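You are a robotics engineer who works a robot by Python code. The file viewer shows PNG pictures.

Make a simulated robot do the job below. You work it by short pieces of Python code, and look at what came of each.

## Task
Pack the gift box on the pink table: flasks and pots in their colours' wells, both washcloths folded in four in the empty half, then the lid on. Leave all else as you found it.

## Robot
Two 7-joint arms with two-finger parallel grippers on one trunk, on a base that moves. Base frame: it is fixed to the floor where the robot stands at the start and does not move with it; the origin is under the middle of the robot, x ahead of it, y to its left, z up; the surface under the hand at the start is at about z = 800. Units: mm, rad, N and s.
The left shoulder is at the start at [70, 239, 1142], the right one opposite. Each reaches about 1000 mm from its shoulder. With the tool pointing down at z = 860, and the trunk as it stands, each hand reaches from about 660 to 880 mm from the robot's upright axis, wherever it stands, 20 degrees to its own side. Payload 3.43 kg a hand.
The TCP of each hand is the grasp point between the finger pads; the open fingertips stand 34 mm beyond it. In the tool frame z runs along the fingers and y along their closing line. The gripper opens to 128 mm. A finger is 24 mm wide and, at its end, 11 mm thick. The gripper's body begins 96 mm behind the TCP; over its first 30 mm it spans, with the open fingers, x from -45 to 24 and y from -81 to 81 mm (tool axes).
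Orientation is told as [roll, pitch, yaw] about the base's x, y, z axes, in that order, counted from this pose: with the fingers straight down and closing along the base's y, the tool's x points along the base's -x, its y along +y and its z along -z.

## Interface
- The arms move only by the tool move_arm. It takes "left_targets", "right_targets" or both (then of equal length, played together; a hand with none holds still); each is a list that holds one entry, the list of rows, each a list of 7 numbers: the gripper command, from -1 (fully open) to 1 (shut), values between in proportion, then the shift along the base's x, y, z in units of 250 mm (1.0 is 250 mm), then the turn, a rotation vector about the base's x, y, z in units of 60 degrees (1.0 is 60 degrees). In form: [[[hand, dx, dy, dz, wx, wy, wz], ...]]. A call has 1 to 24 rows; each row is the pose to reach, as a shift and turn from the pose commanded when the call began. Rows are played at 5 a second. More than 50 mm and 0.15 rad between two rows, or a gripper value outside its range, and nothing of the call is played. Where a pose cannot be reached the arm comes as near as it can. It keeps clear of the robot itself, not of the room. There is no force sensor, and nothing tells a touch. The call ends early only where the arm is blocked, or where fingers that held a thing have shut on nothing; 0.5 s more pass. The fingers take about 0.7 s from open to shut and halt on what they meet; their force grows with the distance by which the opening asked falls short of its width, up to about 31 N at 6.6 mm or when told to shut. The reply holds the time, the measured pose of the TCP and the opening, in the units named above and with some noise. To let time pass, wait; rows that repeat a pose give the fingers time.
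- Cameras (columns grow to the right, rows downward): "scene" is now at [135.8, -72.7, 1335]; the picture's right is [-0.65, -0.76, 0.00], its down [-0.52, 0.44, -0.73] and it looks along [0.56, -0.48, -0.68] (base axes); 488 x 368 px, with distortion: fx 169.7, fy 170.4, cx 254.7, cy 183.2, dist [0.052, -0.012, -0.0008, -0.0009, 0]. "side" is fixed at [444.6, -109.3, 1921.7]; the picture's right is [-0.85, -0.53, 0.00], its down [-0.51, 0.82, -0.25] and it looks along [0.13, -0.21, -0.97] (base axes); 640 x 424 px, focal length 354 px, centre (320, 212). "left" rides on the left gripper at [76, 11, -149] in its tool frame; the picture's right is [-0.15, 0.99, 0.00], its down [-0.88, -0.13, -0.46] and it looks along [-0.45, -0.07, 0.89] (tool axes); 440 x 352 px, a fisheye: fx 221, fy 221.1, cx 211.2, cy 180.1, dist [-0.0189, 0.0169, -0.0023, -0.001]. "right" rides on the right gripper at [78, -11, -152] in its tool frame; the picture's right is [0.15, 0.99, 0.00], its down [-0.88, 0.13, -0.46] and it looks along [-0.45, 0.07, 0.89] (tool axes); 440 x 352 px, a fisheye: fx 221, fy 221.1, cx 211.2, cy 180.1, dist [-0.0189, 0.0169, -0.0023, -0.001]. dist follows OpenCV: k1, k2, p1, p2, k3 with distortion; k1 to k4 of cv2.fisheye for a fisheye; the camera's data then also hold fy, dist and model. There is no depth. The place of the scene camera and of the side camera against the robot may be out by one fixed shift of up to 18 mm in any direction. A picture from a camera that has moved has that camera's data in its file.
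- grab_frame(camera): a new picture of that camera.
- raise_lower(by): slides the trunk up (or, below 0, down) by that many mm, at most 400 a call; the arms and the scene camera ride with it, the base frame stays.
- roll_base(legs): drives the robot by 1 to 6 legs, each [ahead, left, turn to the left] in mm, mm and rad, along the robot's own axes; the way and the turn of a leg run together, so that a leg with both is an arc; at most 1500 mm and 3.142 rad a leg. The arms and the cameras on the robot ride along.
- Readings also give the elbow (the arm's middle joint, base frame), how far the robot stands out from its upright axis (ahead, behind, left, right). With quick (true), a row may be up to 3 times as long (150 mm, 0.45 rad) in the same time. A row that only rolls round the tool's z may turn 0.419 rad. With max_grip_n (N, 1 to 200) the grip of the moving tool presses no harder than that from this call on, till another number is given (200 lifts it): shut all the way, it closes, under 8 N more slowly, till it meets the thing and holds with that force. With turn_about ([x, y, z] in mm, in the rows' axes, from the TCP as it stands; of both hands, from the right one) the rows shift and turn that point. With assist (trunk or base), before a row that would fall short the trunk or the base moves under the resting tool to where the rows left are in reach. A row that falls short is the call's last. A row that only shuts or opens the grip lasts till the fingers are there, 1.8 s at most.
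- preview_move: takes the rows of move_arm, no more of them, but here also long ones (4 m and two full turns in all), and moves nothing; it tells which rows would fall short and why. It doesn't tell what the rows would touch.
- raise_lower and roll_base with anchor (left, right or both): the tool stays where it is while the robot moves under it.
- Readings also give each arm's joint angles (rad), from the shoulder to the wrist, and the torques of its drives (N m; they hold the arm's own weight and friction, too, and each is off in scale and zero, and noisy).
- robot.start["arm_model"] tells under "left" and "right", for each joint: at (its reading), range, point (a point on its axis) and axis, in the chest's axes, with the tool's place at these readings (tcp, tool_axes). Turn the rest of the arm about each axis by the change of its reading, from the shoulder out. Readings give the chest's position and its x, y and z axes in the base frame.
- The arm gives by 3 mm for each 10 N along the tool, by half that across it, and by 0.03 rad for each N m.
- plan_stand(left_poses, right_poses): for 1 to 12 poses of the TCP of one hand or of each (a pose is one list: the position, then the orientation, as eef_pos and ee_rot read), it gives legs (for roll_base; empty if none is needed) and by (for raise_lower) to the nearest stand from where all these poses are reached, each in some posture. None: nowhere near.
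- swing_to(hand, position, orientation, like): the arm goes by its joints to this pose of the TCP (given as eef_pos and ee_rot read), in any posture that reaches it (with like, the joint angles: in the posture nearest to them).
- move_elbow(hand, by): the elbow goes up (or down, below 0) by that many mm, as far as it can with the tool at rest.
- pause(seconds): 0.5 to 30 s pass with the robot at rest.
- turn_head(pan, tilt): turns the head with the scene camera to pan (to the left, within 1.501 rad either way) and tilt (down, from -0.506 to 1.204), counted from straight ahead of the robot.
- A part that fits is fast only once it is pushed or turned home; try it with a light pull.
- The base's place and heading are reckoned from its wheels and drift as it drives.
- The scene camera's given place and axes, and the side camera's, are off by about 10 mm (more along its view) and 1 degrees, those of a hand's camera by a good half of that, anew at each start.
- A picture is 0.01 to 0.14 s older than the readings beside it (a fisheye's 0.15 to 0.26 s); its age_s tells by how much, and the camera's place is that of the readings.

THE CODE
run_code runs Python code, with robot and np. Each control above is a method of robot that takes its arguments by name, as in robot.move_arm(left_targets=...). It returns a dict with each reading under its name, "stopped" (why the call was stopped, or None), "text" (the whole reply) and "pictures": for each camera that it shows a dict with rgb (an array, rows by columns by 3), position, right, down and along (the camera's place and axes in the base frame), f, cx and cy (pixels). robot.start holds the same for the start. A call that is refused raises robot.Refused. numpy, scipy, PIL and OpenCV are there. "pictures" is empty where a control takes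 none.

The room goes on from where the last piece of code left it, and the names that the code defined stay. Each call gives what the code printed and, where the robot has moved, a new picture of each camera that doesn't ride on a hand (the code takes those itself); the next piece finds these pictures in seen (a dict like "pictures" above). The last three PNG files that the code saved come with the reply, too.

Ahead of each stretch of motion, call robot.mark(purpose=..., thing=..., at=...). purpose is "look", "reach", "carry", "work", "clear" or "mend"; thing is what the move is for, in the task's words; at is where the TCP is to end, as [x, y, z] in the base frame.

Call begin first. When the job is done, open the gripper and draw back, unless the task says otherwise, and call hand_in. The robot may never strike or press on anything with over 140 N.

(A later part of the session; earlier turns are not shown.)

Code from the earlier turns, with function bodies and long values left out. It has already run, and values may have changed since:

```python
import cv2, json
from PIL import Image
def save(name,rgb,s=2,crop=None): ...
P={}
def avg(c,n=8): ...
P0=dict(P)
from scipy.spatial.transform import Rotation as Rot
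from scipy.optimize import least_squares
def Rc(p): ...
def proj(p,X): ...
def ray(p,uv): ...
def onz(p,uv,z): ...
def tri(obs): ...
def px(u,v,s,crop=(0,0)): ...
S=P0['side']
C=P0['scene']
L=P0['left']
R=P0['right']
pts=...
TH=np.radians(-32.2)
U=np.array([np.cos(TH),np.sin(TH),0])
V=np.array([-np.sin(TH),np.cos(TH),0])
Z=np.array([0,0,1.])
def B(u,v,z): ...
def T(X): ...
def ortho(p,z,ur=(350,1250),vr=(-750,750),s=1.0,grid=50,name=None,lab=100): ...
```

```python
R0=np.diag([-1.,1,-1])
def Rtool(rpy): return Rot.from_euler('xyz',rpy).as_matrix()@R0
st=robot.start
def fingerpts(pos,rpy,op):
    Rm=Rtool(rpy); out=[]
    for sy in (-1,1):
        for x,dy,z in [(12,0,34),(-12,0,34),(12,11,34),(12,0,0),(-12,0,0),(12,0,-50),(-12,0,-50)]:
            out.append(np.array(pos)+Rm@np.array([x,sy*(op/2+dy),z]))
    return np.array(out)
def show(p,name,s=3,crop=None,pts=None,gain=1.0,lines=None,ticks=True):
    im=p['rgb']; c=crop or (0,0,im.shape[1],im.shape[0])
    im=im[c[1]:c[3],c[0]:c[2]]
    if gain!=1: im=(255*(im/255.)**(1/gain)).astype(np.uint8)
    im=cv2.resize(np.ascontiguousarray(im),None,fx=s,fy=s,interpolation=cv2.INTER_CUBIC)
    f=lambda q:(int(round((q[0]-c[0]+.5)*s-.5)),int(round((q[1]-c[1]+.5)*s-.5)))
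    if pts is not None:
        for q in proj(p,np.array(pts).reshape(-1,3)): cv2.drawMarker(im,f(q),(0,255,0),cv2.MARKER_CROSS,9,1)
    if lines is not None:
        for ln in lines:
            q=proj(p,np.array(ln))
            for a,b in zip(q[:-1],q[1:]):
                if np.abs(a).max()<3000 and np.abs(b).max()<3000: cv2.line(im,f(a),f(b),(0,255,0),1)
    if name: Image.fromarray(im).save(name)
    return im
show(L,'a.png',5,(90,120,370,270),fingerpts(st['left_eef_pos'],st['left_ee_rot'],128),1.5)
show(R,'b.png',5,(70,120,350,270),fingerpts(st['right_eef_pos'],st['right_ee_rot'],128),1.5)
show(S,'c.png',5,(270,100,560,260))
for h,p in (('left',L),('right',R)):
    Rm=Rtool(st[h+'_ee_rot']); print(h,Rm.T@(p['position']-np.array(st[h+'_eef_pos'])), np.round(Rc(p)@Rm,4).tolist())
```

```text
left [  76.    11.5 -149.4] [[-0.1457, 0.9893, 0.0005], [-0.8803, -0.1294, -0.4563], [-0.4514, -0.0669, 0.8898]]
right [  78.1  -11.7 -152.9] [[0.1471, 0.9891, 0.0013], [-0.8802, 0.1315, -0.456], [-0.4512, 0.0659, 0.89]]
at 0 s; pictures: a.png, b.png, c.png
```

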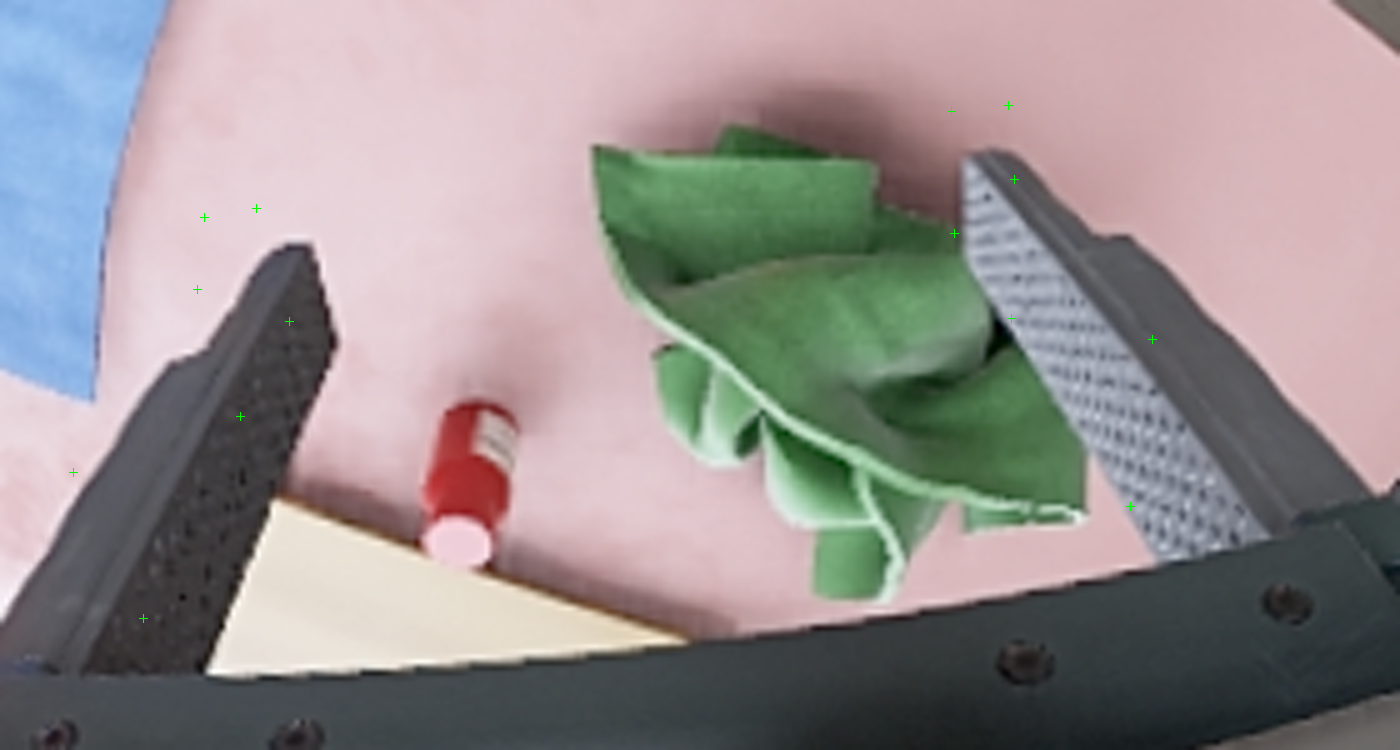

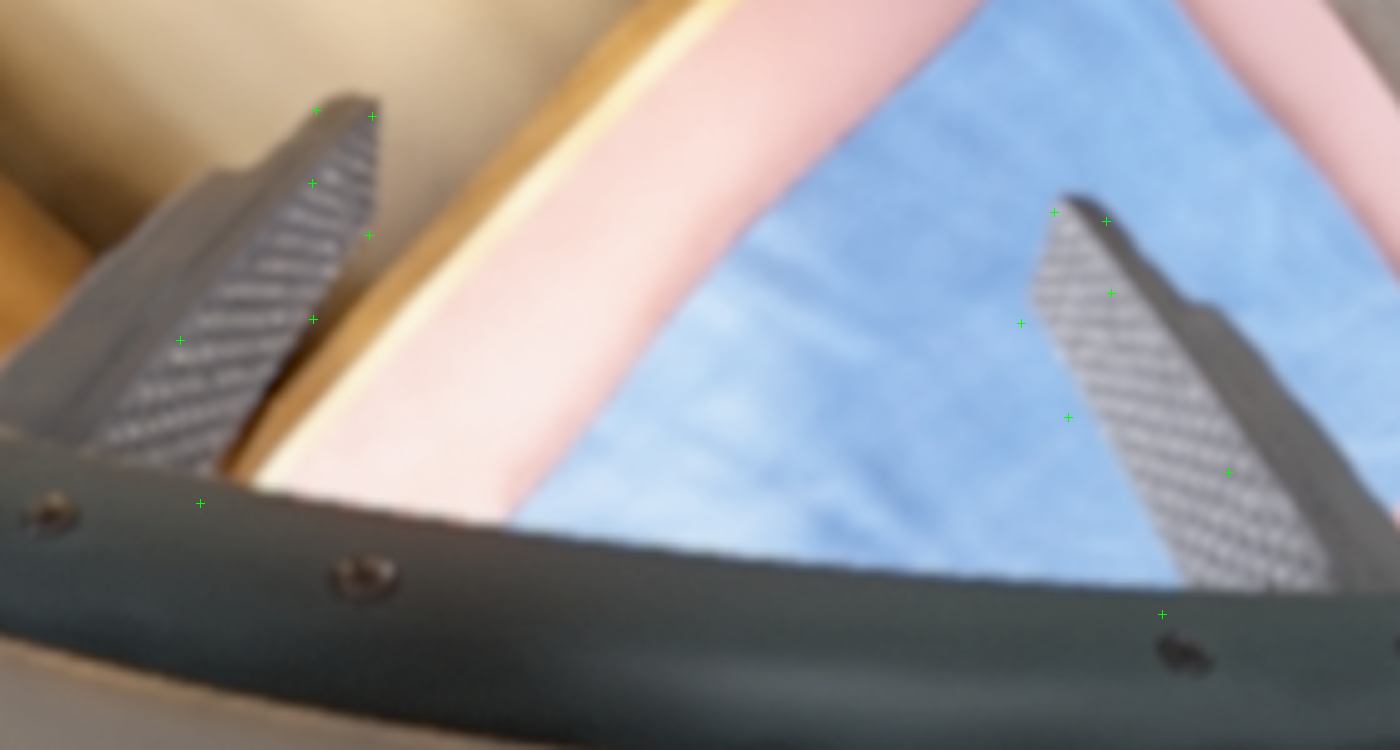

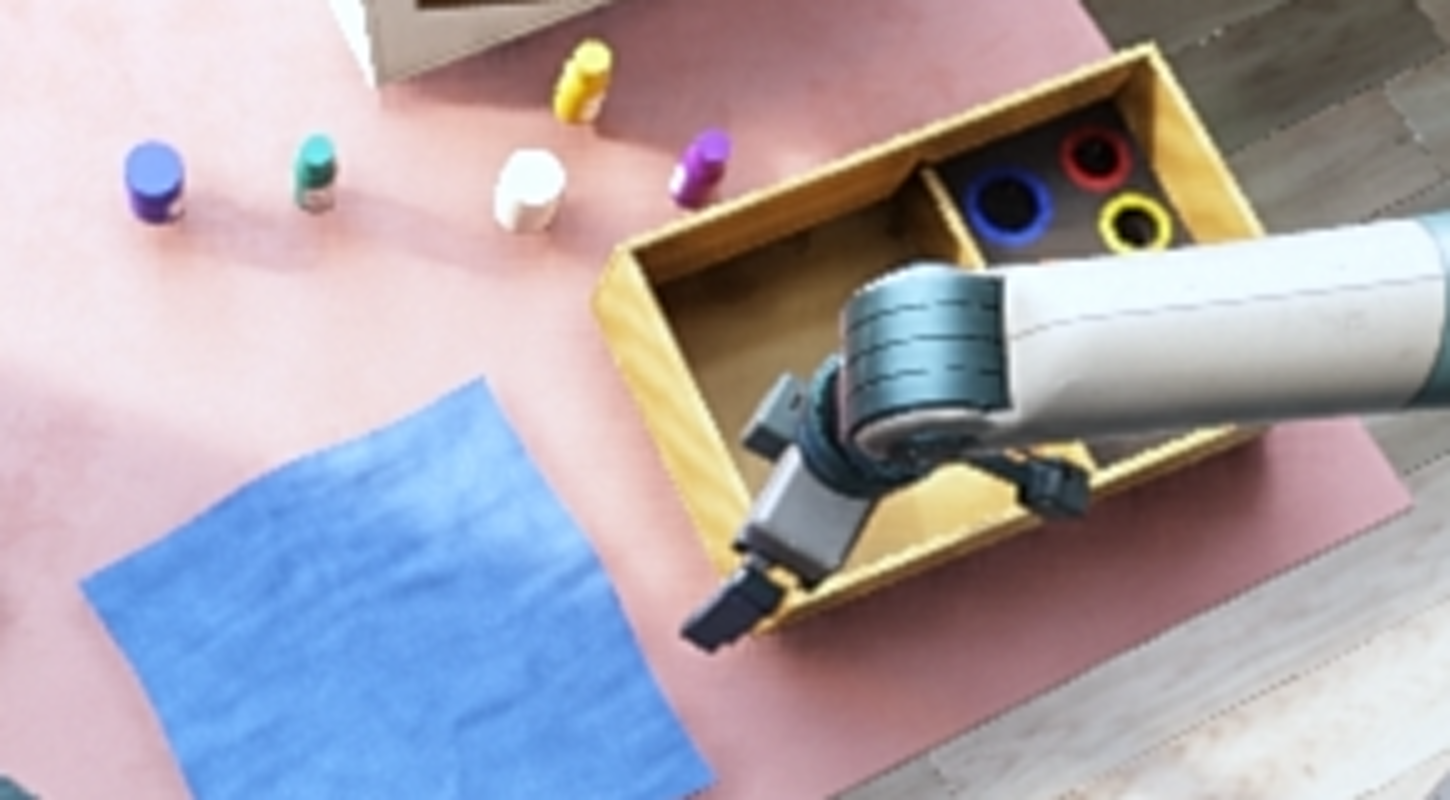

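```python
# ---- bundle adjustment framework
def snap(c,n=4):
    ims=[];pp=[];ps=[];rs=[];ax=[]
    for i in range(n):
        r=robot.grab_frame(camera=c); p=r['pictures'][c]
        ims.append(p['rgb'].astype(np.float32)); pp.append(np.array(p['position'],float)); ax.append([p['right'],p['down'],p['along']])
    p=dict(p); p['rgb']=np.clip(np.mean(ims,0)+.5,0,255).astype(np.uint8); p['cam']=c
    p['position']=np.mean(pp,0); a=np.mean(ax,0); p['right'],p['down'],p['along']=a; p['epoch']=EPOCH
    return p
EPOCH=0
for c in P0: P0[c]['cam']=c; P0[c]['epoch']=0
MOUNT={}
for h in ('left','right'):
    p=P0[h]; Rm=Rtool(st[h+'_ee_rot']); M=Rc(p)@Rm
    MOUNT[h]=dict(p,position=Rm.T@(p['position']-np.array(st[h+'_eef_pos'])),right=M[0],down=M[1],along=M[2],epoch=None)
CAL={c:np.zeros(6) for c in P0}; EP={0:np.zeros(3)}
def fix(p,CAL_=None,EP_=None,to=None):
    CAL_=CAL_ or CAL; EP_=EP_ or EP
    d=CAL_[p['cam']]; M=Rc(p); pos=p['position']+M.T@d[:3]; M=Rot.from_rotvec(d[3:]/1000).as_matrix()@M
    if p['epoch'] is not None:
        # world = current epoch's odometry frame; EP[e] maps epoch e -> frame of epoch 0
        def tf(e): 
            x=EP_[e]; return Rot.from_euler('z',x[2]/1000).as_matrix(),np.array([x[0],x[1],0])
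        e=0 if p['cam']=='side' else p['epoch']
        Ra,ta=tf(e); Rb,tb=tf(EPOCH if to is None else to)
        pos=Rb.T@(Ra@pos+ta-tb); M=M@Ra.T@Rb
    return dict(p,position=pos,right=M[0],down=M[1],along=M[2])
OBS=[]  # (picture, uv, name, sigma)
for k,o in pts.items():
    for p,uv in o:
        if k=='lid_nr' and p is L: continue
        OBS.append((p,uv,k,0.6))
c5=(270,100)
OBS+=[(S,px(1150,43,5,c5),'box_fr_top',.5),(C,px(897,440,6,(230,80)),'box_fr_top',.7),
      (S,px(760,636,5,c5),'box_nl_bot',.7),(C,px(482,812,6,(230,80)),'box_nl_bot',.5),
      (S,px(1096,160,5,c5),'red_well',.4),(C,px(851,533,6,(230,80)),'red_well',.4),
      (R,px(99,145,2.5),'or_well',.5),(C,px(820,609,6,(230,80)),'or_well',.4),
      (R,px(65,62,2.5),'pur_well',.7),(C,px(946,629,6,(230,80)),'pur_well',.4),
      (S,px(155,167,5,c5),'bluepot_top',.4),(L,px(102,630,2.5),'bluepot_top',.7),(C,px(1093,236,6,(60,110)),'bluepot_top',.7),
      (S,px(318,150,5,c5),'teal_top',.4),(L,px(16,572,2.5),'teal_top',.8),(C,px(1210,233,6,(60,110)),'teal_top',.7),
      (L,px(592,146,5,(90,120)),'g1',.4),(C,px(663,662,6,(60,110)),'g1',.4),
      (L,px(1087,517,5,(90,120)),'g2',.5),(C,px(275,597,6,(60,110)),'g2',.5),
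      (S,px(489,526,2.5),'knob_top',.4),(C,px(587,347,6,(60,110)),'knob_top',.6),
      (S,px(597,394,2.5),'lid_fr',.4),(C,px(853,268,6,(60,110)),'lid_fr',.7)]
TOBS=[] # tool-frame features
for h,c0,f in (('left',(90,120),[(311,244),(339,341),(963,158),(963,252)]),('right',(70,120),[(380,100),(374,205),(1062,196),(1030,290)])):
    for uv,(sx,sy) in zip(f,[(1,-1),(-1,-1),(1,1),(-1,1)]): TOBS.append((h,px(*uv,5,c0),('tip',sx,sy,127.9),.6))
for h,f in (('left',[(252,668),(372,670),(737,632),(868,602)]),('right',[(200,557),(357,588),(767,628),(884,628)])):
    for uv,k in zip(f,[('s',1,-1),('s',0,-1),('s',0,1),('s',1,1)]): TOBS.append((h,px(*uv,2.5),k,.6))
TOBS+=[('left',px(609,786,2.5),('led',),.7),('right',px(655,766,2.5),('led',),.7)]
PTS={}; TP=np.array([10,34,15,-85,30,55,24,10,-112.]); ZT=800.
ZREL={'tab_nl':0,'box_nl_bot':0,'tab_nr':0,'tab_fl':0,'tab_fr':0}; ZGRP={'well':['blue_well','yel_well','red_well','or_well','pur_well','wh_well','teal_well'],'rim':['box_nl_top','box_fr_top','box_fl_top','box_nr_top'],'lid':['lid_nr','lid_fr']}
def BA(verbose=True):
    global TP,ZT
    names=sorted({o[2] for o in OBS}); cams=list(CAL); eps=[e for e in EP if e!=0]
    for n in names:
        if n not in PTS:
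            oo=[(fix(o[0],to=0),o[1]) for o in OBS if o[2]==n]
            PTS[n]=tri(oo)[0] if len(oo)>1 else onz(*oo[0],ZT)
    x0=np.concatenate([CAL[c] for c in cams]+[EP[e] for e in eps]+[TP,[ZT]]+[PTS[n] for n in names])
    pics={}
    for o in OBS: pics.setdefault(id(o[0]),(o[0],[]))[1].append(o)
    def un(x):
        cal={c:x[6*i:6*i+6] for i,c in enumerate(cams)}; k=24
        ep={0:np.zeros(3)}
        for e in eps: ep[e]=x[k:k+3]; k+=3
        tp=x[k:k+9]; zt=x[k+9]; k+=10
        return cal,ep,tp,zt,{n:x[k+3*i:k+3*i+3] for i,n in enumerate(names)}
    def res(x,rep=False):
        cal,ep,tp,zt,pt=un(x); r=[]
        for p,oo in pics.values():
            q=fix(p,cal,ep,0); e=proj(q,np.array([pt[o[2]] for o in oo]))-np.array([o[1] for o in oo])
            r.append((e/np.array([o[3] for o in oo])[:,None]).ravel())
            if rep:
                for o,ee in zip(oo,e):
                    if np.hypot(*ee)>1.0: print('  res',p['cam'],p.get('tag',''),o[2],ee)
        mm={h:fix(MOUNT[h],cal,ep) for h in MOUNT}
        for h,uv,k,s in TOBS:
            X={'tip':lambda:[k[1]*tp[0],k[2]*k[3]/2,tp[1]],'s':lambda:[tp[2],k[2]*tp[4+k[1]],tp[3]],'led':lambda:tp[6:9]}[k[0]]()
            e=proj(mm[h],np.array(X))-uv; r.append(e/s)
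            if rep and np.hypot(*e)>1: print('  res',h,k,e)
        for c in cams:
            r.append(cal[c]/(np.array([5,5,7,9,9,9.]) if c in MOUNT else np.array([12,12,16,15,15,15.])))
        for e in eps: r.append(ep[e]/np.array([20,20,30.]))
        r.append([(tp[0]-10)/2,(tp[1]-34)/1,(zt-800)/8,(tp[3]+90)/15,(tp[6]-24)/2])
        r.append([(pt[n][2]-zt-dz)/0.3 for n,dz in ZREL.items() if n in pt])
        for g in ZGRP.values():
            zz=np.array([pt[n][2] for n in g if n in pt])
            if len(zz): r.append((zz-zz.mean())/0.2)
        return np.concatenate(r)
    s=least_squares(res,x0,loss='soft_l1',f_scale=1.5,x_scale=1.0,max_nfev=60)
    cal,ep,TP,ZT,pt=un(s.x); CAL.update(cal); EP.update(ep); PTS.update(pt)
    if verbose:
        res(s.x,True); sd=np.sqrt(np.diag(np.linalg.pinv(s.jac.T@s.jac))); cs,es,ts,zs,ps=un(sd)
        print('cost',s.cost,'ZT',ZT,zs,'TP',TP,'EP',EP)
        for c in cams: print(c,CAL[c],cs[c])
        for n in names: print(n,T(W(PTS[n])),ps[n])
def W(X):
    x=EP[EPOCH]; return Rot.from_euler('z',x[2]/1000).as_matrix().T@(np.asarray(X)-np.array([x[0],x[1],0]))
BA()
```

```text
res side  box_nl_top [-1.   0.4]
cost 18.943784985232284 ZT 800.4045150093518 3.458476147424915 TP [  10.4   34.1   24.  -103.5   28.3   51.7   25.9    6.3 -127. ] EP {0: array([0., 0., 0.])}
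scene [ 6.8  6.1  7.  -5.3 13.9 -0.1] [3.3 4.9 1.7 6.9 3.9 3.1]
side [-6.8  7.9 13.  -6.  -2.3  5.3] [7.9 8.5 4.1 7.6 6.9 2.6]
left [ -7.4  -4.4 -12.9  -3.3  -3.   -0.7] [0.4 1.3 1.2 5.7 2.5 2.1]
right [-2.5  5.5  0.3 -4.3 -3.4 -0.3] [0.6 1.1 1.2 5.2 2.6 2.1]
blue_fl [733.6 126.8 802.2] [2.5 2.3 4.2]
blue_fr [ 746.3 -172.9  802.2] [1.8 3.2 3.7]
blue_nl [430.5 118.2 798.1] [1.3 0.9 2.2]
blue_nr [ 444.5 -181.9  800.5] [1.2 1.2 3.2]
blue_well [ 693.2 -529.8  840.6] [1.3 4.1 3.8]
bluepot_top [961.5 -33.  839.4] [2.9 3.4 4.1]
box_fr_top [ 739.2 -638.4  893.4] [2.1 4.  3.1]
box_nl_bot [ 515.2 -251.4  800.4] [1.7 2.9 3.5]
box_nl_top [ 515.9 -249.8  893.4] [0.9 0.7 3.1]
g1 [566.4 263.2 804.7] [2.  0.8 4.9]
g2 [594.  452.4 868.4] [6.5 3.2 7.2]
knob_top [865.8 376.1 830.3] [4.9 1.8 6.3]
lid_fr [985.6 186.6 807. ] [4.5 2.7 5.6]
lid_nr [743.4 186.5 807. ] [3.5 2.2 5.6]
or_well [ 621.7 -525.8  840.6] [1.2 3.7 3.8]
pur_well [ 591.4 -594.1  840.6] [1.7 4.2 3.8]
red_top [682.6 269.  865.1] [3.1 1.3 4.1]
red_well [ 697.  -599.4  840.6] [1.7 4.5 3.8]
tab_nl [404.5 663.3 800.4] [2.6 4.3 3.5]
teal_top [ 916.4 -130.8  860.2] [2.4 3.4 4. ]
yel_well [ 645.3 -598.2  840.6] [1.5 4.4 3.8]
at 0 s; pictures: none, as the robot has not moved
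```

```python
AM=st['arm_model']
def fk(h,q,allp=False):
    m=AM[h]; Rm=np.eye(3); t=np.zeros(3); ps=[]; ax=[]
    for i in range(7):
        a=np.array(m['axis'][i]); a=a/np.linalg.norm(a); p=np.array(m['point'][i])
        ps.append(Rm@p+t); ax.append(Rm@a)
        Ri=Rot.from_rotvec(a*(q[i]-m['at'][i])).as_matrix()
        t=t+Rm@(p-Ri@p); Rm=Rm@Ri
    X=Rm@np.array(m['tcp'])+t; A=Rm@np.array(m['tool_axes']).T
    return (X,A,np.array(ps),np.array(ax)) if allp else (X,A)
def ik(h,X,A,q0,margin=0.08,it=80):
    lo,hi=np.array(AM[h]['range']).T; lo=lo+margin; hi=hi-margin; q=np.clip(np.array(q0,float),lo,hi)
    for k in range(it):
        x,a,ps,ax=fk(h,q,True); e=np.r_[(X-x)/300,Rot.from_matrix(A@a.T).as_rotvec()]
        if np.linalg.norm(e)<1e-3: break
        J=np.vstack([np.cross(ax,x-ps).T/300,ax.T]); w=np.ones(7)
        for _ in range(3):
            Jw=J*w; dq=w*(Jw.T@np.linalg.solve(Jw@Jw.T+0.003*np.eye(6),e))
            b=((q>=hi-1e-6)&(dq>0))|((q<=lo+1e-6)&(dq<0))
            if not b.any(): break
            w[b]=0
        q=np.clip(q+dq*min(1,0.3/(np.abs(dq).max()+1e-9)),lo,hi)
    return q,np.linalg.norm(e[:3])*300,np.linalg.norm(e[3:])
def RT(yaw=0,lean=0,ldir=None):
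    # yaw (deg) counted from the table's axes; lean (deg): the fingertips swing toward table direction ldir (deg; default = yaw)
    ldir=yaw if ldir is None else ldir
    a=TH+np.radians(ldir); axis=np.array([np.sin(a),-np.cos(a),0])
    return Rot.from_rotvec(axis*np.radians(lean)).as_matrix()@Rot.from_euler('z',TH+np.radians(yaw)).as_matrix()@R0
def reach(h,stand,uvz,A,q0=None):
    u0,v0,hd,cz=stand; Rb=Rot.from_euler('z',TH+np.radians(hd)).as_matrix()
    X=Rb.T@(B(*uvz)-B(u0,v0,cz)); best=None
    for q in ([q0] if q0 is not None else [st[h+'_joint angles'],[0.8,0.8,-0.9,1.5,-1.2 if h=='left' else 1.2,1.2 if h=='left' else -1.2,0]]):
        r=ik(h,X,Rb.T@A,q)
        if best is None or r[1]+300*r[2]<best[1]+300*best[2]-0.3: best=r
    return best
tests=[('right',(917,-131,870),RT(0)),('right',(803,-371,870),RT(0)),('right',(895,-325,870),RT(0)),('right',(683,269,870),RT(30)),('right',(961,-33,850),RT(0)),
('right',(540,-590,900),RT(0)),('right',(697,-600,960),RT(0)),('right',(540,-590,900),RT(-90)),('right',(697,-600,960),RT(-90)),
('left',(1078,388,840),RT(10,40)),('left',(622,-526,880),RT(-60,40)),('left',(622,-526,960),RT(-60,40)),
('left',(866,376,850),RT(0)),('left',(625,-445,960),RT(0)),('right',(866,376,850),RT(0)),('right',(1078,388,840),RT(30,40)),
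('left',(440,110,834),RT(0)),('right',(450,-170,834),RT(0)),('left',(740,110,834),RT(0)),('right',(740,-170,834),RT(0)),('left',(566,263,840),RT(0)),('left',(600,150,1180),RT(0)),('right',(600,-150,1180),RT(0))]
for stand in [(150,-60,0,1141),(150,-60,0,1300),(190,-80,0,1230)]:
    print(stand)
    for h,x,A in tests:
        q,e,er=reach(h,stand,x,A); print('  ',h,x,round(e,1),round(er,2),np.round(q,2).tolist())
for uv in [(1040,965),(1085,940),(1140,935),(1000,1055)]: print([onz(fix(S),px(*uv,2.5),z) for z in (900,1100,1250)])
```

```text
(150, -60, 0, 1141)
   right (917, -131, 870) 0.2 0.0 [1.32, 0.1, -1.04, 0.88, 1.05, -1.78, 0.66]
   right (803, -371, 870) 0.0 0.0 [1.13, 0.71, -0.94, 1.56, 1.22, -1.88, 0.7]
   right (895, -325, 870) 0.1 0.0 [1.25, 0.47, -1.0, 1.15, 1.13, -1.82, 0.53]
   right (683, 269, 870) 65.6 0.17 [1.55, -0.32, -1.65, 1.07, 1.58, -1.43, 1.03]
   right (961, -33, 850) 22.5 0.03 [1.46, -0.3, -1.06, 0.11, 1.01, -1.51, 0.4]
   right (540, -590, 900) 0.0 0.0 [-0.06, 1.92, -0.27, 2.13, 1.72, -1.11, 0.48]
   right (697, -600, 960) 0.0 0.0 [-0.65, 2.13, 0.33, 1.65, 2.02, -1.17, 0.26]
   right (540, -590, 900) 0.0 0.0 [-0.2, 2.12, -0.32, 2.13, 1.84, -0.86, 1.99]
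   right (697, -600, 960) 0.0 0.0 [-0.6, 2.28, 0.11, 1.65, 2.2, -1.01, 1.73]
   left (1078, 388, 840) 0.0 0.0 [1.35, 0.54, -1.41, 0.67, -2.0, 0.8, -2.71]
   left (622, -526, 880) 121.3 0.2 [1.44, -0.32, -1.72, 1.35, -2.16, 1.03, -2.14]
   left (622, -526, 960) 118.1 0.21 [1.45, -0.32, -1.45, 1.37, -2.18, 1.21, -2.24]
   left (866, 376, 850) 0.0 0.0 [1.41, 0.78, -1.42, 1.14, -1.69, 1.56, -2.79]
   left (625, -445, 960) 120.8 0.34 [1.61, -0.32, -1.45, 1.14, -1.61, 1.54, -1.37]
   right (866, 376, 850) 153.0 0.37 [1.49, -0.32, -1.59, 0.8, 1.44, -1.17, 1.25]
   right (1078, 388, 840) 211.4 0.19 [1.31, -0.32, -1.43, 0.54, 0.83, -0.67, 0.63]
   left (440, 110, 834) 57.6 0.15 [1.38, 0.66, -1.68, 2.43, -1.69, 1.56, -1.36]
   right (450, -170, 834) 38.8 0.1 [1.06, 0.45, -1.33, 2.43, 1.38, -1.93, 1.91]
   left (740, 110, 834) 0.2 0.0 [1.36, 0.62, -1.47, 1.79, -1.74, 1.59, -1.98]
   right (740, -170, 834) 0.0 0.0 [1.07, 0.42, -1.04, 1.75, 1.16, -1.93, 1.13]
   left (566, 263, 840) 0.0 0.0 [1.27, 1.16, -1.43, 2.35, -1.75, 1.56, -1.96]
   left (600, 150, 1180) 0.0 0.0 [1.98, 0.75, -1.29, 2.01, -1.03, 1.93, -1.74]
   right (600, -150, 1180) 0.0 0.0 [1.9, 0.46, -1.19, 1.93, 2.07, -1.93, 1.62]
(150, -60, 0, 1300)
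   right (917, -131, 870) 0.0 0.0 [1.16, 0.03, -1.07, 0.65, 0.94, -1.52, 0.54]
   right (803, -371, 870) 0.0 0.0 [0.92, 0.66, -1.0, 1.43, 1.07, -1.63, 0.61]
   right (895, -325, 870) 0.0 0.0 [1.07, 0.41, -1.03, 0.98, 1.02, -1.57, 0.44]
   right (683, 269, 870) 84.0 0.13 [1.11, -0.32, -1.49, 0.97, 1.09, -1.5, 0.91]
   right (961, -33, 850) 45.6 0.06 [1.25, -0.29, -1.1, 0.11, 0.96, -1.29, 0.4]
   right (540, -590, 900) 0.0 0.0 [-0.15, 1.37, -0.16, 2.03, 1.25, -1.38, 0.49]
   right (697, -600, 960) 0.0 0.0 [-1.03, 2.12, 0.41, 1.62, 1.88, -0.9, 0.32]
   right (540, -590, 900) 0.0 0.0 [-0.78, 1.81, 0.1, 2.03, 1.41, -0.88, 2.19]
   right (697, -600, 960) 0.1 0.0 [-0.99, 2.18, 0.29, 1.62, 1.97, -0.82, 1.86]
   left (1078, 388, 840) 16.5 0.02 [1.21, 0.35, -1.71, 0.28, -1.57, 0.46, -2.92]
   left (622, -526, 880) 111.4 0.11 [0.88, -0.32, -1.5, 1.18, -2.59, 1.04, -2.54]
   left (622, -526, 960) 119.6 0.17 [1.24, -0.32, -1.74, 1.29, -2.31, 1.0, -2.22]
   left (866, 376, 850) 0.1 0.0 [1.21, 0.69, -1.48, 0.95, -1.72, 1.3, -2.87]
   left (625, -445, 960) 125.5 0.25 [1.46, -0.32, -1.8, 1.19, -1.58, 1.29, -1.39]
   right (866, 376, 850) 211.7 0.33 [1.26, -0.32, -1.72, 0.67, 1.34, -1.08, 1.28]
   right (1078, 388, 840) 239.7 0.16 [1.12, -0.32, -1.43, 0.49, 0.69, -0.54, 0.64]
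   left (440, 110, 834) 6.7 0.01 [1.01, 0.71, -1.86, 2.43, -2.32, 1.5, -1.33]
   right (450, -170, 834) 0.0 0.0 [0.52, 0.54, -1.27, 2.39, 0.72, -1.93, 1.54]
   left (740, 110, 834) 0.0 0.0 [1.16, 0.57, -1.59, 1.63, -1.93, 1.36, -2.05]
   right (740, -170, 834) 0.0 0.0 [0.84, 0.39, -1.08, 1.59, 0.9, -1.71, 0.98]
   left (566, 263, 840) 0.0 0.0 [1.05, 1.09, -1.63, 2.17, -2.08, 1.29, -1.98]
   left (600, 150, 1180) 0.2 0.0 [1.59, 0.8, -1.23, 2.24, -1.33, 1.84, -1.67]
   right (600, -150, 1180) 0.2 0.0 [1.53, 0.48, -1.17, 2.16, 1.76, -1.9, 1.71]
(190, -80, 0, 1230)
   right (917, -131, 870) 0.1 0.0 [1.15, 0.13, -1.06, 1.04, 0.98, -1.72, 0.76]
   right (803, -371, 870) 0.0 0.0 [0.96, 0.73, -0.97, 1.68, 1.14, -1.77, 0.77]
   right (895, -325, 870) 0.0 0.0 [1.08, 0.5, -1.01, 1.3, 1.08, -1.74, 0.63]
   right (683, 269, 870) 96.0 0.21 [1.38, -0.32, -1.72, 1.11, 1.46, -1.39, 1.14]
   right (961, -33, 850) 3.7 0.01 [1.32, -0.31, -1.05, 0.17, 0.95, -1.43, 0.46]
   right (540, -590, 900) 0.0 0.0 [0.47, 1.67, -0.86, 2.23, 1.41, -1.21, 0.62]
   right (697, -600, 960) 0.0 0.0 [-0.74, 2.05, 0.3, 1.82, 1.83, -1.02, 0.43]
   right (540, -590, 900) 0.0 0.0 [-0.23, 1.89, -0.37, 2.23, 1.47, -0.9, 2.24]
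   right (697, -600, 960) 0.0 0.0 [-0.69, 2.18, 0.12, 1.82, 1.97, -0.87, 1.93]
   left (1078, 388, 840) 0.1 0.0 [1.23, 0.62, -1.48, 0.79, -2.05, 0.67, -2.59]
   left (622, -526, 880) 96.6 0.13 [0.97, -0.32, -1.49, 1.4, -2.57, 1.25, -2.39]
   left (622, -526, 960) 99.8 0.18 [1.45, -0.32, -1.76, 1.48, -2.19, 1.06, -2.02]
   left (866, 376, 850) 0.0 0.0 [1.27, 0.87, -1.46, 1.24, -1.72, 1.41, -2.77]
   left (625, -445, 960) 99.8 0.22 [1.43, -0.32, -1.53, 1.29, -1.72, 1.55, -1.32]
   right (866, 376, 850) 203.0 0.39 [1.24, -0.32, -1.37, 0.78, 1.06, -1.28, 1.34]
   right (1078, 388, 840) 226.7 0.16 [1.18, -0.32, -1.42, 0.56, 0.68, -0.65, 0.7]
   left (440, 110, 834) 60.9 0.14 [1.3, 0.67, -2.03, 2.43, -2.05, 1.35, -1.29]
   right (450, -170, 834) 31.2 0.07 [0.83, 0.42, -1.49, 2.43, 1.01, -1.93, 1.9]
   left (740, 110, 834) 0.0 0.0 [1.23, 0.69, -1.55, 1.87, -1.88, 1.47, -1.95]
   right (740, -170, 834) 0.1 0.0 [0.88, 0.4, -1.05, 1.8, 0.98, -1.87, 1.15]
   left (566, 263, 840) 0.1 0.0 [1.11, 1.23, -1.57, 2.36, -1.99, 1.38, -1.97]
   left (600, 150, 1180) 0.0 0.0 [1.71, 0.84, -1.12, 2.27, -1.12, 1.92, -1.6]
   right (600, -150, 1180) 0.0 0.0 [1.69, 0.41, -1.13, 2.16, 1.96, -1.9, 1.84]
[array([128.4, -68.9, 900. ]), array([ 191.9,  -75.5, 1100. ]), array([ 239.5,  -80.4, 1250. ])]
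[array([  99.9, -115.2,  900. ]), array([ 169. , -112.6, 1100. ]), array([ 220.9, -110.6, 1250. ])]
[array([  53.2, -150.3,  900. ]), array([ 131.6, -140.7, 1100. ]), array([ 190.4, -133.5, 1250. ])]
[array([123.1,  26.7, 900. ]), array([ 187.7,    1.2, 1100. ]), array([ 236.1,  -18. , 1250. ])]
at 0 s; pictures: none, as the robot has not moved
```

```python
show(R,'a.png',6,(250,0,440,140),gain=1.8)
show(S,'b.png',5,(310,270,600,424),gain=1.5)
show(C,'c.png',4,(180,230,488,368),gain=1.5)
mL=fix(MOUNT['left']); 
def onx(m,uv,x):
    d=ray(m,uv); return m['position']+d*(x-m['position'][0])/d[0]
for uv in [(963,158),(1000,150),(1020,162),(1093,236),(1128,236),(1175,285),(1260,365),(1375,497)]: print(onx(mL,px(*uv,5,(90,120)),11))
tests=[('teal',(917,-131,890),RT(0)),('pur',(803,-371,890),RT(-40)),('red',(683,269,890),RT(30)),('blue',(961,-33,860),RT(0)),
('tealw',(540,-590,890),RT(-90)),('tealw',(540,-590,1000),RT(-90)),('redw',(697,-600,890),RT(-90)),('whw',(550,-522,880),RT(-20)),
('or',(1078,388,860),RT(30,20)),('or',(1078,388,860),RT(30,30)),('orw',(622,-526,880),RT(-30,25)),('knob',(866,376,850),RT(0)),('lid',(625,-445,960),RT(0))]
for d,hd,dv in [(180,32.2,0),(220,32.2,0),(200,42,30)]:
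    stand=(d*.846,d*.533+dv,hd,1141); print(stand)
    for n,x,A in tests:
        q,e,er=reach('right',stand,x,A); print('  ',n,x,round(e,1),round(er,2),np.round(q,2).tolist())
```

```text
[11.  63.1 32.4]
[11.  71.4 34.3]
[11.  73.  27.1]
[11.  73.4 -7.6]
[11.  79.1 -9.2]
[ 11.   78.9 -27. ]
[ 11.   80.4 -51. ]
[ 11.   80.2 -80.3]
(152.28, 95.94000000000001, 32.2, 1141)
   teal (917, -131, 890) 0.0 0.0 [-0.72, 2.04, 0.26, 1.59, 1.96, -1.08, 0.71]
   pur (803, -371, 890) 0.0 0.0 [0.3, 2.02, -0.93, 1.7, 2.01, -0.97, 0.98]
   red (683, 269, 890) 0.0 0.0 [1.2, 0.55, -1.11, 1.96, 1.36, -1.92, 1.34]
   blue (961, -33, 860) 0.0 0.0 [-1.03, 2.26, 0.44, 1.4, 2.1, -1.0, 0.72]
   tealw (540, -590, 890) 0.0 0.0 [0.76, 2.39, -1.81, 1.69, 2.25, -0.79, 1.08]
   tealw (540, -590, 1000) 0.0 0.0 [1.5, 2.47, -1.34, 1.66, 1.64, -1.76, 1.34]
   redw (697, -600, 890) 0.0 0.0 [0.58, 2.11, -1.54, 1.34, 2.36, -0.95, 1.11]
   whw (550, -522, 880) 0.0 0.0 [0.66, 2.4, -1.75, 1.91, 2.16, -0.66, 0.06]
   or (1078, 388, 860) 23.6 0.02 [1.4, 0.17, -1.1, 0.41, 1.0, -1.23, 0.25]
   or (1078, 388, 860) 0.1 0.0 [1.34, 0.18, -0.94, 0.48, 0.81, -1.12, 0.28]
   orw (622, -526, 880) 0.0 0.0 [0.89, 2.43, -1.77, 2.06, 1.27, -0.46, 1.01]
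   knob (866, 376, 850) 0.0 0.0 [1.22, 0.24, -0.94, 1.05, 0.99, -1.83, 1.19]
   lid (625, -445, 960) 0.1 0.0 [0.74, 2.41, -1.37, 1.99, 2.01, -1.0, 0.07]
(186.12, 117.26, 32.2, 1141)
   teal (917, -131, 890) 0.1 0.0 [-0.56, 1.95, 0.15, 1.71, 1.87, -1.11, 0.77]
   pur (803, -371, 890) 0.0 0.0 [0.41, 2.08, -1.09, 1.76, 2.01, -0.93, 0.94]
   red (683, 269, 890) 0.2 0.0 [1.2, 0.58, -1.14, 2.09, 1.41, -1.9, 1.46]
   blue (961, -33, 860) 0.0 0.0 [-0.93, 2.19, 0.37, 1.56, 2.02, -0.98, 0.8]
   tealw (540, -590, 890) 0.0 0.0 [0.76, 2.41, -1.89, 1.66, 2.33, -0.77, 0.94]
   tealw (540, -590, 1000) 0.5 0.0 [1.67, 2.49, -1.28, 1.63, 1.51, -1.93, 1.25]
   redw (697, -600, 890) 0.0 0.0 [0.66, 2.15, -1.64, 1.34, 2.37, -0.95, 1.04]
   whw (550, -522, 880) 0.0 0.0 [0.8, 2.46, -1.82, 1.88, 2.08, -0.74, 0.03]
   or (1078, 388, 860) 0.0 0.0 [1.35, 0.21, -0.97, 0.55, 0.89, -1.33, 0.3]
   or (1078, 388, 860) 0.1 0.0 [1.23, 0.33, -0.95, 0.9, 0.77, -1.27, 0.47]
   orw (622, -526, 880) 0.1 0.0 [0.77, 2.46, -1.85, 2.04, 1.31, -0.27, 0.96]
   knob (866, 376, 850) 0.0 0.0 [1.16, 0.31, -0.92, 1.27, 1.02, -1.9, 1.3]
   lid (625, -445, 960) 0.0 0.0 [0.79, 2.47, -1.45, 2.0, 2.01, -1.0, -0.01]
(169.2, 136.60000000000002, 42, 1141)
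   teal (917, -131, 890) 0.0 0.0 [0.14, 1.91, -0.61, 1.7, 1.88, -1.1, 0.67]
   pur (803, -371, 890) 0.0 0.0 [0.6, 2.19, -1.45, 1.66, 2.15, -0.88, 0.72]
   red (683, 269, 890) 0.0 0.0 [-0.91, 2.49, 0.6, 2.23, 1.73, -0.87, 1.46]
   blue (961, -33, 860) 0.0 0.0 [-0.6, 1.86, 0.18, 1.59, 1.83, -1.14, 0.8]
   tealw (540, -590, 890) 0.0 0.0 [0.77, 2.43, -2.19, 1.46, 2.69, -0.77, 0.59]
   tealw (540, -590, 1000) 11.8 0.04 [0.61, 2.49, -2.07, 1.37, 2.78, -0.99, 0.53]
   redw (697, -600, 890) 0.0 0.0 [0.9, 2.21, -1.94, 1.12, 2.44, -1.04, 0.88]
   whw (550, -522, 880) 0.0 0.0 [0.7, 2.47, -2.11, 1.71, 2.57, -0.62, -0.44]
   or (1078, 388, 860) 0.1 0.0 [1.24, 0.55, -0.92, 0.88, 0.92, -1.42, 0.4]
   or (1078, 388, 860) 0.0 0.0 [1.14, 0.63, -0.88, 1.12, 0.81, -1.32, 0.53]
   orw (622, -526, 880) 0.0 0.0 [0.46, 2.37, -2.17, 1.88, 1.37, 0.27, 1.09]
   knob (866, 376, 850) 0.0 0.0 [1.08, 0.59, -0.85, 1.46, 1.1, -1.91, 1.37]
   lid (625, -445, 960) 10.6 0.02 [0.35, 2.49, -1.82, 1.82, 2.78, -0.66, -0.74]
at 0 s; pictures: a.png, b.png, c.png
```

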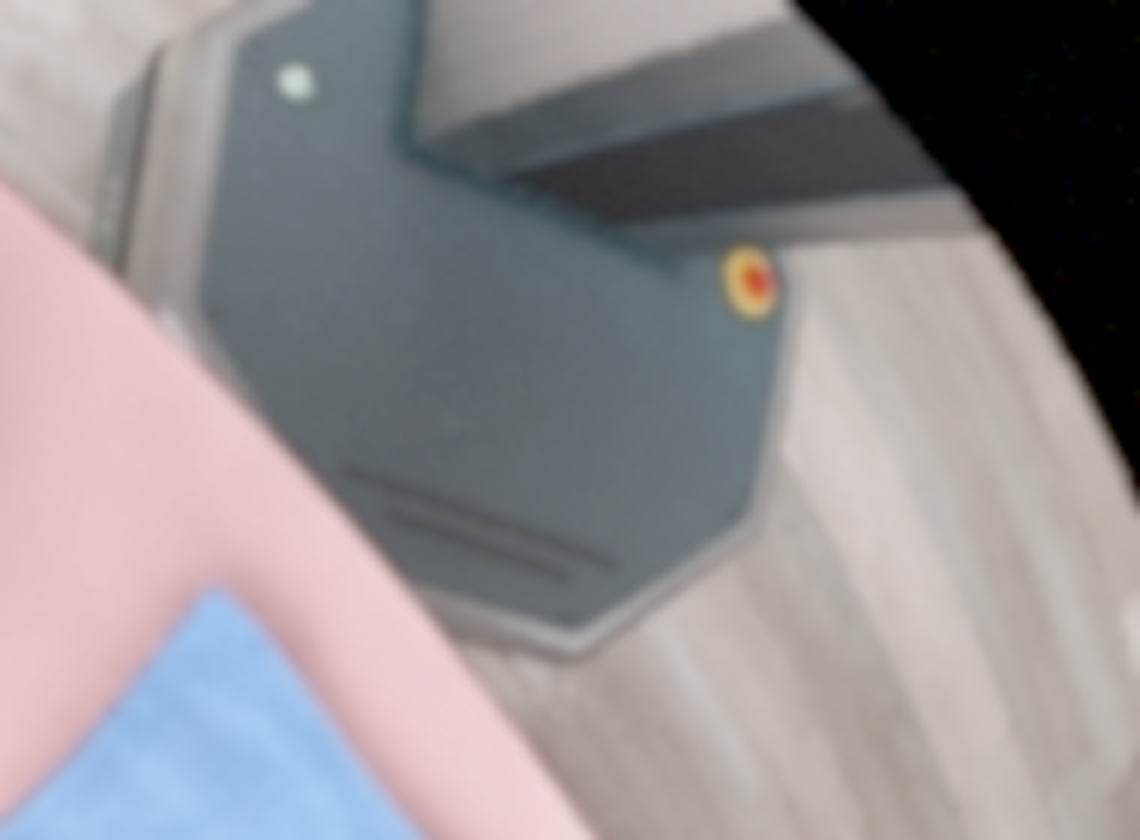

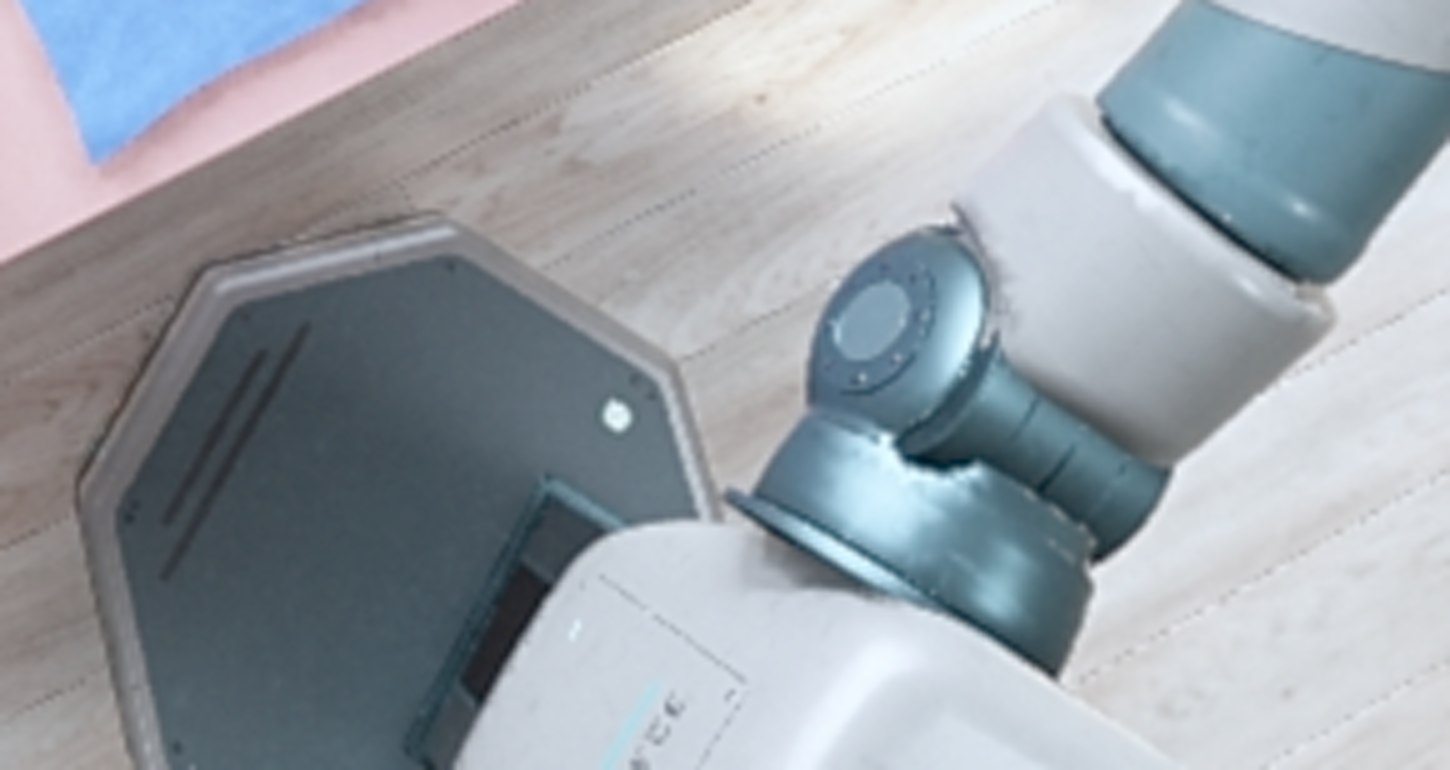

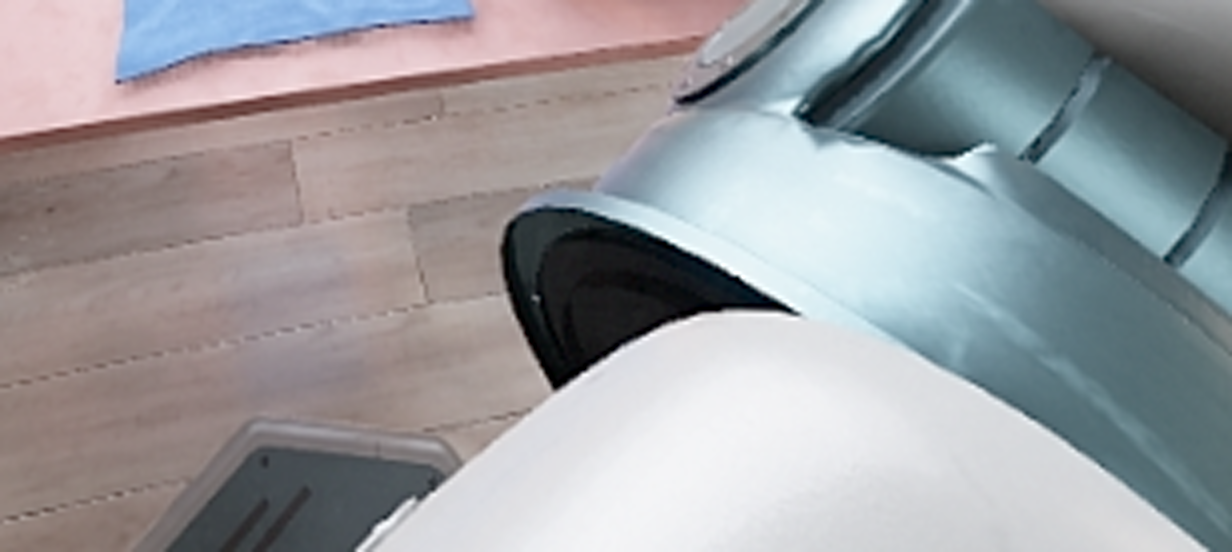

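```python
Sf,Cf,Lf,Rf=[fix(p) for p in (S,C,L,R)]
def tt(*o):
    X,e=tri(o); return T(X),e
print('card tl',tt((Sf,px(70,225,8,(320,0))),(Cf,px(247,80,6,(230,80)))))
print('card bl',tt((Sf,px(203,940,8,(320,0))),(Cf,px(257,430,6,(230,80)))))
print('card br',T(onz(Sf,px(1055,625,8,(320,0)),800)))
print('white top',tt((Sf,px(535,176,5,c5)),(Cf,px(352,461,6,(230,80)))))
print('yellow top',T(onz(Sf,px(593,57,5,c5),863)),'purple top',T(onz(Sf,px(713,145,5,c5),863)),'orange',T(onz(Sf,px(418,386,2.5),840)))
print('column',tri([(Sf,px(545,478,5,(310,270))),(Rf,px(405,150,6,(250,0)))]))
# small part opposite the camera on the right wrist
X,e=tri([(Sf,px(745,440,5,c5)),(Cf,px(450,325,6,(230,80)))]); print(Rtool(st['right_ee_rot']).T@(X-st['right_eef_pos']),e)
stand=(0,0,32.2,1141)
for n,x,A in [('teal',(917,-131,890),RT(-60)),('teal',(917,-131,980),RT(-60)),('pur',(803,-371,890),RT(-20)),('yel',(895,-325,890),RT(0)),('red',(683,269,890),RT(10)),('red',(683,269,980),RT(10)),('blue',(961,-33,860),RT(-20)),('blue',(961,-33,860),RT(-10,12)),('tealw',(540,-590,890),RT(-90)),('tealw',(540,-590,1000),RT(-90)),('redw',(697,-600,890),RT(-90)),('whw',(550,-522,880),RT(-20))]:
    q,e,er=reach('right',stand,x,A,st['right_joint angles']); print('  ',n,x,round(e,1),round(er,2),np.round(q,2).tolist())
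show(S,'a.png',12,(285,100,425,155)); show(C,'b.png',14,(230,140,305,175)); show(L,'c.png',12,(160,190,210,245))
```

```text
card tl (array([1121.3, -209.8, 1059.6]), [[1.1, -0.6], [-0.6, 0.2]])
card bl (array([ 968.8, -205. ,  802.9]), [[0.3, -0.1], [-0.2, 0.1]])
card br [ 946.7 -622.2  800. ]
white top (array([ 845.6, -256.9,  843.9]), [[0.3, -0.1], [-0.2, 0.1]])
yellow top [ 898.2 -323.6  863. ] purple top [ 808.  -363.6  863. ] orange [1079.4  391.3  840. ]
column (array([ -46.2, -126.2,  269.6]), [[0.5, 0.2], [-0.1, 0.5]])
[ -44.5   26.5 -128.3] [[2.3, -0.6], [-2.0, 0.5]]
   teal (917, -131, 890) 23.8 0.06 [-1.07, 2.49, 0.15, 1.02, 2.64, -0.99, 1.35]
   teal (917, -131, 980) 5.1 0.01 [-1.07, 2.49, 0.3, 0.8, 2.55, -1.29, 1.34]
   pur (803, -371, 890) 0.0 0.0 [-0.66, 1.89, 0.2, 1.28, 1.98, -1.2, 0.69]
   yel (895, -325, 890) 2.9 0.01 [-1.07, 2.28, -0.0, 0.84, 2.73, -1.11, -0.04]
   red (683, 269, 890) 117.5 0.25 [-1.07, 2.49, 0.86, 1.77, 1.88, -0.9, 1.3]
   red (683, 269, 980) 94.9 0.23 [-1.07, 2.49, 1.03, 1.69, 1.92, -1.1, 1.28]
   blue (961, -33, 860) 81.2 0.17 [-1.07, 2.49, 0.3, 1.13, 2.44, -0.86, 0.87]
   blue (961, -33, 860) 62.3 0.12 [-1.07, 2.49, 0.32, 1.21, 2.2, -0.73, 0.89]
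   tealw (540, -590, 890) 0.0 0.0 [0.48, 2.2, -1.41, 1.71, 2.22, -0.8, 1.42]
   tealw (540, -590, 1000) 0.1 0.0 [0.46, 2.36, -1.27, 1.68, 2.33, -1.0, 1.35]
   redw (697, -600, 890) 0.1 0.0 [0.2, 1.91, -0.94, 1.18, 2.22, -1.1, 1.38]
   whw (550, -522, 880) 0.0 0.0 [0.55, 2.17, -1.32, 1.87, 1.99, -0.84, 0.52]
at 0 s; pictures: a.png, b.png, c.png
```

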